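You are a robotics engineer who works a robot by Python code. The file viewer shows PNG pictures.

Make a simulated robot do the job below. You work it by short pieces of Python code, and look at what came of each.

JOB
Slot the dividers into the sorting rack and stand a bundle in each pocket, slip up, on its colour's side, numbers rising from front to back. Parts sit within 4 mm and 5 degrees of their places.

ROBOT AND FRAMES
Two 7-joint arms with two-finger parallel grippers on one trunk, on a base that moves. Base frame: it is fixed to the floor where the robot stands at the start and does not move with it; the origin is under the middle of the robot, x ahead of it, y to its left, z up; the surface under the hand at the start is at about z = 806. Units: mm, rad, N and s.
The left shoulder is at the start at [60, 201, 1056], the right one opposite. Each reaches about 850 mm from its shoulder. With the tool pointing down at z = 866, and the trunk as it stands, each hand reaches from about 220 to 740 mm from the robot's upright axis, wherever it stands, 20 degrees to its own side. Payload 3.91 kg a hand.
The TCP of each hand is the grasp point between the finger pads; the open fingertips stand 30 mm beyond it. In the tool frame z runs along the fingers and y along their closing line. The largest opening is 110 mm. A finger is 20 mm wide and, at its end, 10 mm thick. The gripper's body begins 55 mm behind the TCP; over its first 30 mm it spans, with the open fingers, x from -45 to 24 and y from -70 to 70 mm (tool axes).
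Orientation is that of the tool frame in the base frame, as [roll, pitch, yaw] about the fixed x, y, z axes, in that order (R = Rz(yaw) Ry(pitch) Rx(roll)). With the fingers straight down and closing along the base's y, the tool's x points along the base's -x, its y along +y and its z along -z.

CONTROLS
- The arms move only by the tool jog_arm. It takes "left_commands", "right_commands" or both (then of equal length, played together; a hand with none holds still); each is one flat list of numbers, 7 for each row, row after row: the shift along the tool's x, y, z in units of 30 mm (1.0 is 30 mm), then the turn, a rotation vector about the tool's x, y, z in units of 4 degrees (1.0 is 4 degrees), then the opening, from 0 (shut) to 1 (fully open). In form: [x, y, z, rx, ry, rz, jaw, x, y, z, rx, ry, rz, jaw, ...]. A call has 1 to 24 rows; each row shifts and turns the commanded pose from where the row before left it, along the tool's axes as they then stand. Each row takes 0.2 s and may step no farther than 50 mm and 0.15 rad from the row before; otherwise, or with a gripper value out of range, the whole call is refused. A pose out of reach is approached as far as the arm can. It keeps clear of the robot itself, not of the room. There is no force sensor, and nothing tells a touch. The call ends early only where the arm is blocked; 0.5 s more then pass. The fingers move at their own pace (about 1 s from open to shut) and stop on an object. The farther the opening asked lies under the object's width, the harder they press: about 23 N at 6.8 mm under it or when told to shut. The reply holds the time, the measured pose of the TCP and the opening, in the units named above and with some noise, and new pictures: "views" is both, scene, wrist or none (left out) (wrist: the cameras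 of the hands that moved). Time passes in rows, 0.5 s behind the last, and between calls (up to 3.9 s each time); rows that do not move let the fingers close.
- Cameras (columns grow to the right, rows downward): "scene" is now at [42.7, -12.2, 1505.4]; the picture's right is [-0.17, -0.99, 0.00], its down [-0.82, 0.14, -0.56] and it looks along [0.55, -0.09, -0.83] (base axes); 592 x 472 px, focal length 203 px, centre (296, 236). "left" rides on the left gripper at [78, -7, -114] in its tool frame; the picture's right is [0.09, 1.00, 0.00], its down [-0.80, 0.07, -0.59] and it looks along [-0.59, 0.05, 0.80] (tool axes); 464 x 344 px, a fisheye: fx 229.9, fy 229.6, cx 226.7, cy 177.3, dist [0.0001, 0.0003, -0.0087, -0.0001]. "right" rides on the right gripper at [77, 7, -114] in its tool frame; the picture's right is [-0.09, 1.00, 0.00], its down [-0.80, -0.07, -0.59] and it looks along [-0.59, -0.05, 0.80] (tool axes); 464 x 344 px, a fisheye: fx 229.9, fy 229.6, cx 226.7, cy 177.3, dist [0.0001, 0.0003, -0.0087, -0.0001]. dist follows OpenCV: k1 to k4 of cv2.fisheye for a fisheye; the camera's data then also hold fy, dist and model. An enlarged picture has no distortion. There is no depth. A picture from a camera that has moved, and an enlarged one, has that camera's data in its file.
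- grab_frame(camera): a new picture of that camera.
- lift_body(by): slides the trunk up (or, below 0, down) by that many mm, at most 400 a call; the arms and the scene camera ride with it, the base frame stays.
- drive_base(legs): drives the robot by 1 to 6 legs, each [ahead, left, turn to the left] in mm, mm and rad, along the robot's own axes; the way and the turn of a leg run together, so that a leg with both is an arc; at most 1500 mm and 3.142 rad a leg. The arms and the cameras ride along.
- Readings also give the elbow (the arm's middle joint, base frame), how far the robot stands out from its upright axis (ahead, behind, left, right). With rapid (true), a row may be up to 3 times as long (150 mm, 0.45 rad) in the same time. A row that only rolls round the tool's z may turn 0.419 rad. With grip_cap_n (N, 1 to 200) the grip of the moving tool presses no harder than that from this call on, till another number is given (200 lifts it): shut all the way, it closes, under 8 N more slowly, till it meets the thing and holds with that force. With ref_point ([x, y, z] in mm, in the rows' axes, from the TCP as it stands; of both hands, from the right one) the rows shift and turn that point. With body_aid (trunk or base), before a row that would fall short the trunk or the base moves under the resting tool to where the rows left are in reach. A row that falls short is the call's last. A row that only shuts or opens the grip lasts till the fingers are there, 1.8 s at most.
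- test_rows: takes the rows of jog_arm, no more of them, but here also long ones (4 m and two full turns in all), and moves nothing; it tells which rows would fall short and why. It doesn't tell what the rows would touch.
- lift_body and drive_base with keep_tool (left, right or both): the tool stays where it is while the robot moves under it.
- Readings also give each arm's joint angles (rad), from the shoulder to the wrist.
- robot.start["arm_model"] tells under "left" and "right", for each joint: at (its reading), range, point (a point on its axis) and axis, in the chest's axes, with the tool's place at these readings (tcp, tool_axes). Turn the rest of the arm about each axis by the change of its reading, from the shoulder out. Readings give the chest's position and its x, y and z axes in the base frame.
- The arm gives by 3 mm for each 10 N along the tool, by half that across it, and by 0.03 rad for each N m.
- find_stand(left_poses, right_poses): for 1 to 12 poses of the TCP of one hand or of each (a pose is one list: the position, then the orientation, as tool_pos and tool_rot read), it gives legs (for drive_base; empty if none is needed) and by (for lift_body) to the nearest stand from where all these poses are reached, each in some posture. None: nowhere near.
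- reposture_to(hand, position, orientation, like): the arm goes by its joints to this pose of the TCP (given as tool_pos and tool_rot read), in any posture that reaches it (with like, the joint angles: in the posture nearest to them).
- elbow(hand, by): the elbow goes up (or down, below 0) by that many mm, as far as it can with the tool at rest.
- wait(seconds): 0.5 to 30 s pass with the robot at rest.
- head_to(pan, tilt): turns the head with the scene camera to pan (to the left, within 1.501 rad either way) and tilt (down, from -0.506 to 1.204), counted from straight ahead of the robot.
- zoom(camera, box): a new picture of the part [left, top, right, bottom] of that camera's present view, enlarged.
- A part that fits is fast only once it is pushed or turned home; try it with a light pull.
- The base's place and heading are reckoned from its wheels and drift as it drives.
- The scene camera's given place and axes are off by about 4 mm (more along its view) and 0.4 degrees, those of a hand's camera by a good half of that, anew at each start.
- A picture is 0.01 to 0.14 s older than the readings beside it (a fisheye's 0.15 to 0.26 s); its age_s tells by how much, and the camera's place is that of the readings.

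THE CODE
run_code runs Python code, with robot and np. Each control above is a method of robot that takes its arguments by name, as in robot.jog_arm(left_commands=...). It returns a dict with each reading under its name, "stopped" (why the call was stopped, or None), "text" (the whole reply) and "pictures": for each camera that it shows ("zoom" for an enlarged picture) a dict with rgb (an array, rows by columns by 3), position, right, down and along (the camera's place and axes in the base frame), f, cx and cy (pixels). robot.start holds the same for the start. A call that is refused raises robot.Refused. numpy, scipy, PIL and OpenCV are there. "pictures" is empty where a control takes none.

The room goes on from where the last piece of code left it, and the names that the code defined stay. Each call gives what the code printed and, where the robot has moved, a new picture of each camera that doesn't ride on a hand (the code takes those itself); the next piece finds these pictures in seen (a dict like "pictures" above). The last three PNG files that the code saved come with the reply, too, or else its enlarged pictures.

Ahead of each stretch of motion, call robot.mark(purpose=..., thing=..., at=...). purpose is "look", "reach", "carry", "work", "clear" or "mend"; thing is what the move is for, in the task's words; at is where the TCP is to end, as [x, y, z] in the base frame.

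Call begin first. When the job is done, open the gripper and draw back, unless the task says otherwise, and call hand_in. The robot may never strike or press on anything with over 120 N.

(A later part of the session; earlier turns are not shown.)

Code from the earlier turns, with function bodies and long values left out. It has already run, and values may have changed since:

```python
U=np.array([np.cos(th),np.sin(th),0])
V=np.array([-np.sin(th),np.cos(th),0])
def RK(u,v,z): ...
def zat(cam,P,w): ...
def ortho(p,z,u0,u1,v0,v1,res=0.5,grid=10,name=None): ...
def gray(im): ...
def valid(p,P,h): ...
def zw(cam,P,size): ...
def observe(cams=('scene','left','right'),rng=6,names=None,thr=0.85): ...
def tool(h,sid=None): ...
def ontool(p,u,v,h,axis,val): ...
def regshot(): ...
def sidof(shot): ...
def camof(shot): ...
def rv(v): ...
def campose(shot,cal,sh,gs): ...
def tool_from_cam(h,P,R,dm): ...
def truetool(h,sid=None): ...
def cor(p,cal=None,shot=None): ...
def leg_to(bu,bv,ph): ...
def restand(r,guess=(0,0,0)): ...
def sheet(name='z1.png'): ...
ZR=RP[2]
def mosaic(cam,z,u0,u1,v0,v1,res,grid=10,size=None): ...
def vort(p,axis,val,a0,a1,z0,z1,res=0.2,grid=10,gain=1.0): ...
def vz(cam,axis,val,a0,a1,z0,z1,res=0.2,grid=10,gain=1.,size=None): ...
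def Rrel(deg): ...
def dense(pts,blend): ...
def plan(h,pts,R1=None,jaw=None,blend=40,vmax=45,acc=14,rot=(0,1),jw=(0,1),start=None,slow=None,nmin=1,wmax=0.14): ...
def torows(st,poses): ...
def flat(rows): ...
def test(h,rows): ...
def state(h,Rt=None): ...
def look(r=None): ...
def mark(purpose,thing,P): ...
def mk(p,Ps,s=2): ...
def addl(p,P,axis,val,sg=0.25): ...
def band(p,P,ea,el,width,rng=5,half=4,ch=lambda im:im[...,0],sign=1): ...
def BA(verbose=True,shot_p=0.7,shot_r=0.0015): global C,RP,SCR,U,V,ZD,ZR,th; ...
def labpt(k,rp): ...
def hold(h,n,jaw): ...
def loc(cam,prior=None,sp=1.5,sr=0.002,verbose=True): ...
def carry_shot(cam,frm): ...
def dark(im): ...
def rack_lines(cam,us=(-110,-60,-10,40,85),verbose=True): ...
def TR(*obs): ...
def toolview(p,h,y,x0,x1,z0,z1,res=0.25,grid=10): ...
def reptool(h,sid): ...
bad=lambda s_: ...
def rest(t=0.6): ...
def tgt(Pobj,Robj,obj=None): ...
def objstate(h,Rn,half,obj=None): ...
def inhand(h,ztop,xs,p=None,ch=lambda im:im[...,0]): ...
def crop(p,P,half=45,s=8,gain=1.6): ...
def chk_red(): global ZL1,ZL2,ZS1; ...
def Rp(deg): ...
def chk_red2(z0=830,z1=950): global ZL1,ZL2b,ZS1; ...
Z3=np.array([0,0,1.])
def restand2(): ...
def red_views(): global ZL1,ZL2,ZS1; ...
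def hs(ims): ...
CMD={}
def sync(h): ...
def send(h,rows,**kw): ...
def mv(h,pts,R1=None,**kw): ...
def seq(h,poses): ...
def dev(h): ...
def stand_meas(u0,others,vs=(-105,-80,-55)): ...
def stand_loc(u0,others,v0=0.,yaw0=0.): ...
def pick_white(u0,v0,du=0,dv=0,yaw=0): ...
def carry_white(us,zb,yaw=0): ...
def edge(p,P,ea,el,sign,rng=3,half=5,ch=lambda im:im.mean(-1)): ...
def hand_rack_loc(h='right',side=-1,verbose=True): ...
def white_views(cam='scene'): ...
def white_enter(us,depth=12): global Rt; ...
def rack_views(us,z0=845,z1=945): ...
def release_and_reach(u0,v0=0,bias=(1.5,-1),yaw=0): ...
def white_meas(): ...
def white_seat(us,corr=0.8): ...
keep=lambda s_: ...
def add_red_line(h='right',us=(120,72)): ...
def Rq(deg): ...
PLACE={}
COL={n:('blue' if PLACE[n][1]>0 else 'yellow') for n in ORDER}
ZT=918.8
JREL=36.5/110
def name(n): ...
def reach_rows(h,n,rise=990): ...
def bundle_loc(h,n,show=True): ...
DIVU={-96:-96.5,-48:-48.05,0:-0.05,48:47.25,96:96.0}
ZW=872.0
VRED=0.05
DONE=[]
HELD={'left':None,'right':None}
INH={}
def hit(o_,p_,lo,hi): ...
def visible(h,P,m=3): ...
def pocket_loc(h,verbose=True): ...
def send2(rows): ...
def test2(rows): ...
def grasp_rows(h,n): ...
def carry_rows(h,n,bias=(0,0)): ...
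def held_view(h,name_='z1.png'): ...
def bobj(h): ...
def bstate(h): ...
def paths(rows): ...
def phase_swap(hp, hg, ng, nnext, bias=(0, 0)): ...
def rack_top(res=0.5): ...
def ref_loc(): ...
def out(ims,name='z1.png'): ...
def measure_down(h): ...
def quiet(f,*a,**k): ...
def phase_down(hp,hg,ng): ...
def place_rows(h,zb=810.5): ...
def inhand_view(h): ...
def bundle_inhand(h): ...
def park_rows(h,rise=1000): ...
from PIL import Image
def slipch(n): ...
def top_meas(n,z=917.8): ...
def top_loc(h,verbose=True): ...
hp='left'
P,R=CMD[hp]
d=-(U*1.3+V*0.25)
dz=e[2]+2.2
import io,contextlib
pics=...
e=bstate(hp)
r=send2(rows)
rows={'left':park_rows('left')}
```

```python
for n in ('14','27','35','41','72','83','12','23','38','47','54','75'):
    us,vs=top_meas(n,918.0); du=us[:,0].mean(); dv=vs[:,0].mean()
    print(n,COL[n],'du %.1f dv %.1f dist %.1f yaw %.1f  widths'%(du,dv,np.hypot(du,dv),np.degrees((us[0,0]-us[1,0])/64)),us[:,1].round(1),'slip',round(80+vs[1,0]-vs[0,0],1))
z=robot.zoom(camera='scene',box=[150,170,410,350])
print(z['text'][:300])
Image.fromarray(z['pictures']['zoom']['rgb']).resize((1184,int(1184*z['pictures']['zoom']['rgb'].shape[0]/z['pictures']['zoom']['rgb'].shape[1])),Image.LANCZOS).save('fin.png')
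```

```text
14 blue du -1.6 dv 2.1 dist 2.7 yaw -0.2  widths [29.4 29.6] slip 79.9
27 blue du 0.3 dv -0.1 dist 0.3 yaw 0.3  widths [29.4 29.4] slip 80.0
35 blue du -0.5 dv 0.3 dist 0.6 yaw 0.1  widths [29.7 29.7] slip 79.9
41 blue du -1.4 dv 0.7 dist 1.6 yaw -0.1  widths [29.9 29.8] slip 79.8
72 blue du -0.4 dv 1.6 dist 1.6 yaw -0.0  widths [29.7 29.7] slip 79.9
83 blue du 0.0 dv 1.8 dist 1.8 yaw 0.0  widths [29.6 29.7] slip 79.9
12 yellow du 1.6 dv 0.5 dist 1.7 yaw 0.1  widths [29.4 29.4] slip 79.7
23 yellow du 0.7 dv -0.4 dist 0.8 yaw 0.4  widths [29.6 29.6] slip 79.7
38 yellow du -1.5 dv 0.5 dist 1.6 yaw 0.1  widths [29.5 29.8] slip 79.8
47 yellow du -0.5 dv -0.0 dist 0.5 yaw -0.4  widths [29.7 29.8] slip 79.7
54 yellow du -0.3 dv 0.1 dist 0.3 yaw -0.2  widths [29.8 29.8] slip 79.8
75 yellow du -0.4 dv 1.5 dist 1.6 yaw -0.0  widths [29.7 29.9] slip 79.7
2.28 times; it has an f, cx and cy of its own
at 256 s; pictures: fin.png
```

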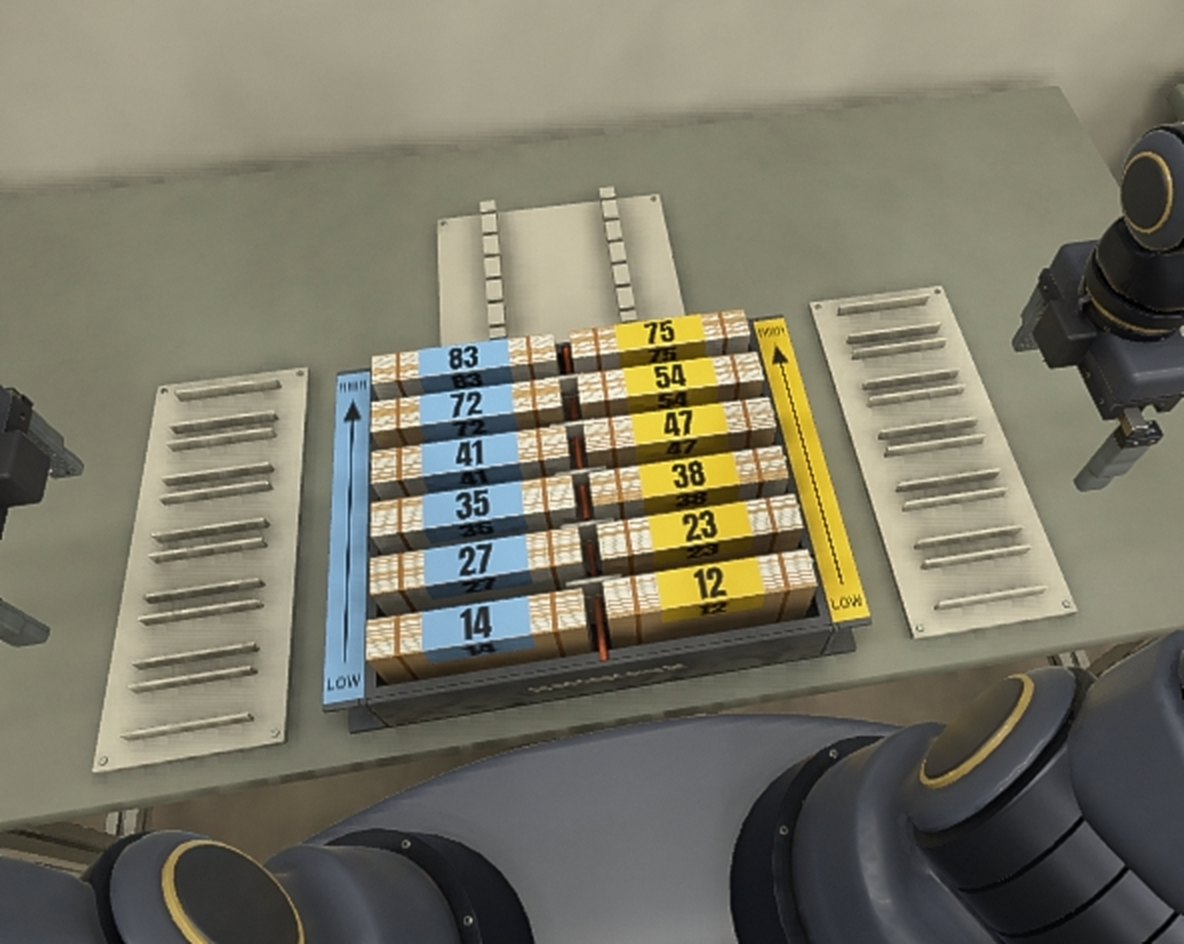

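Request:
hand_in()

```text
Handed in.
```

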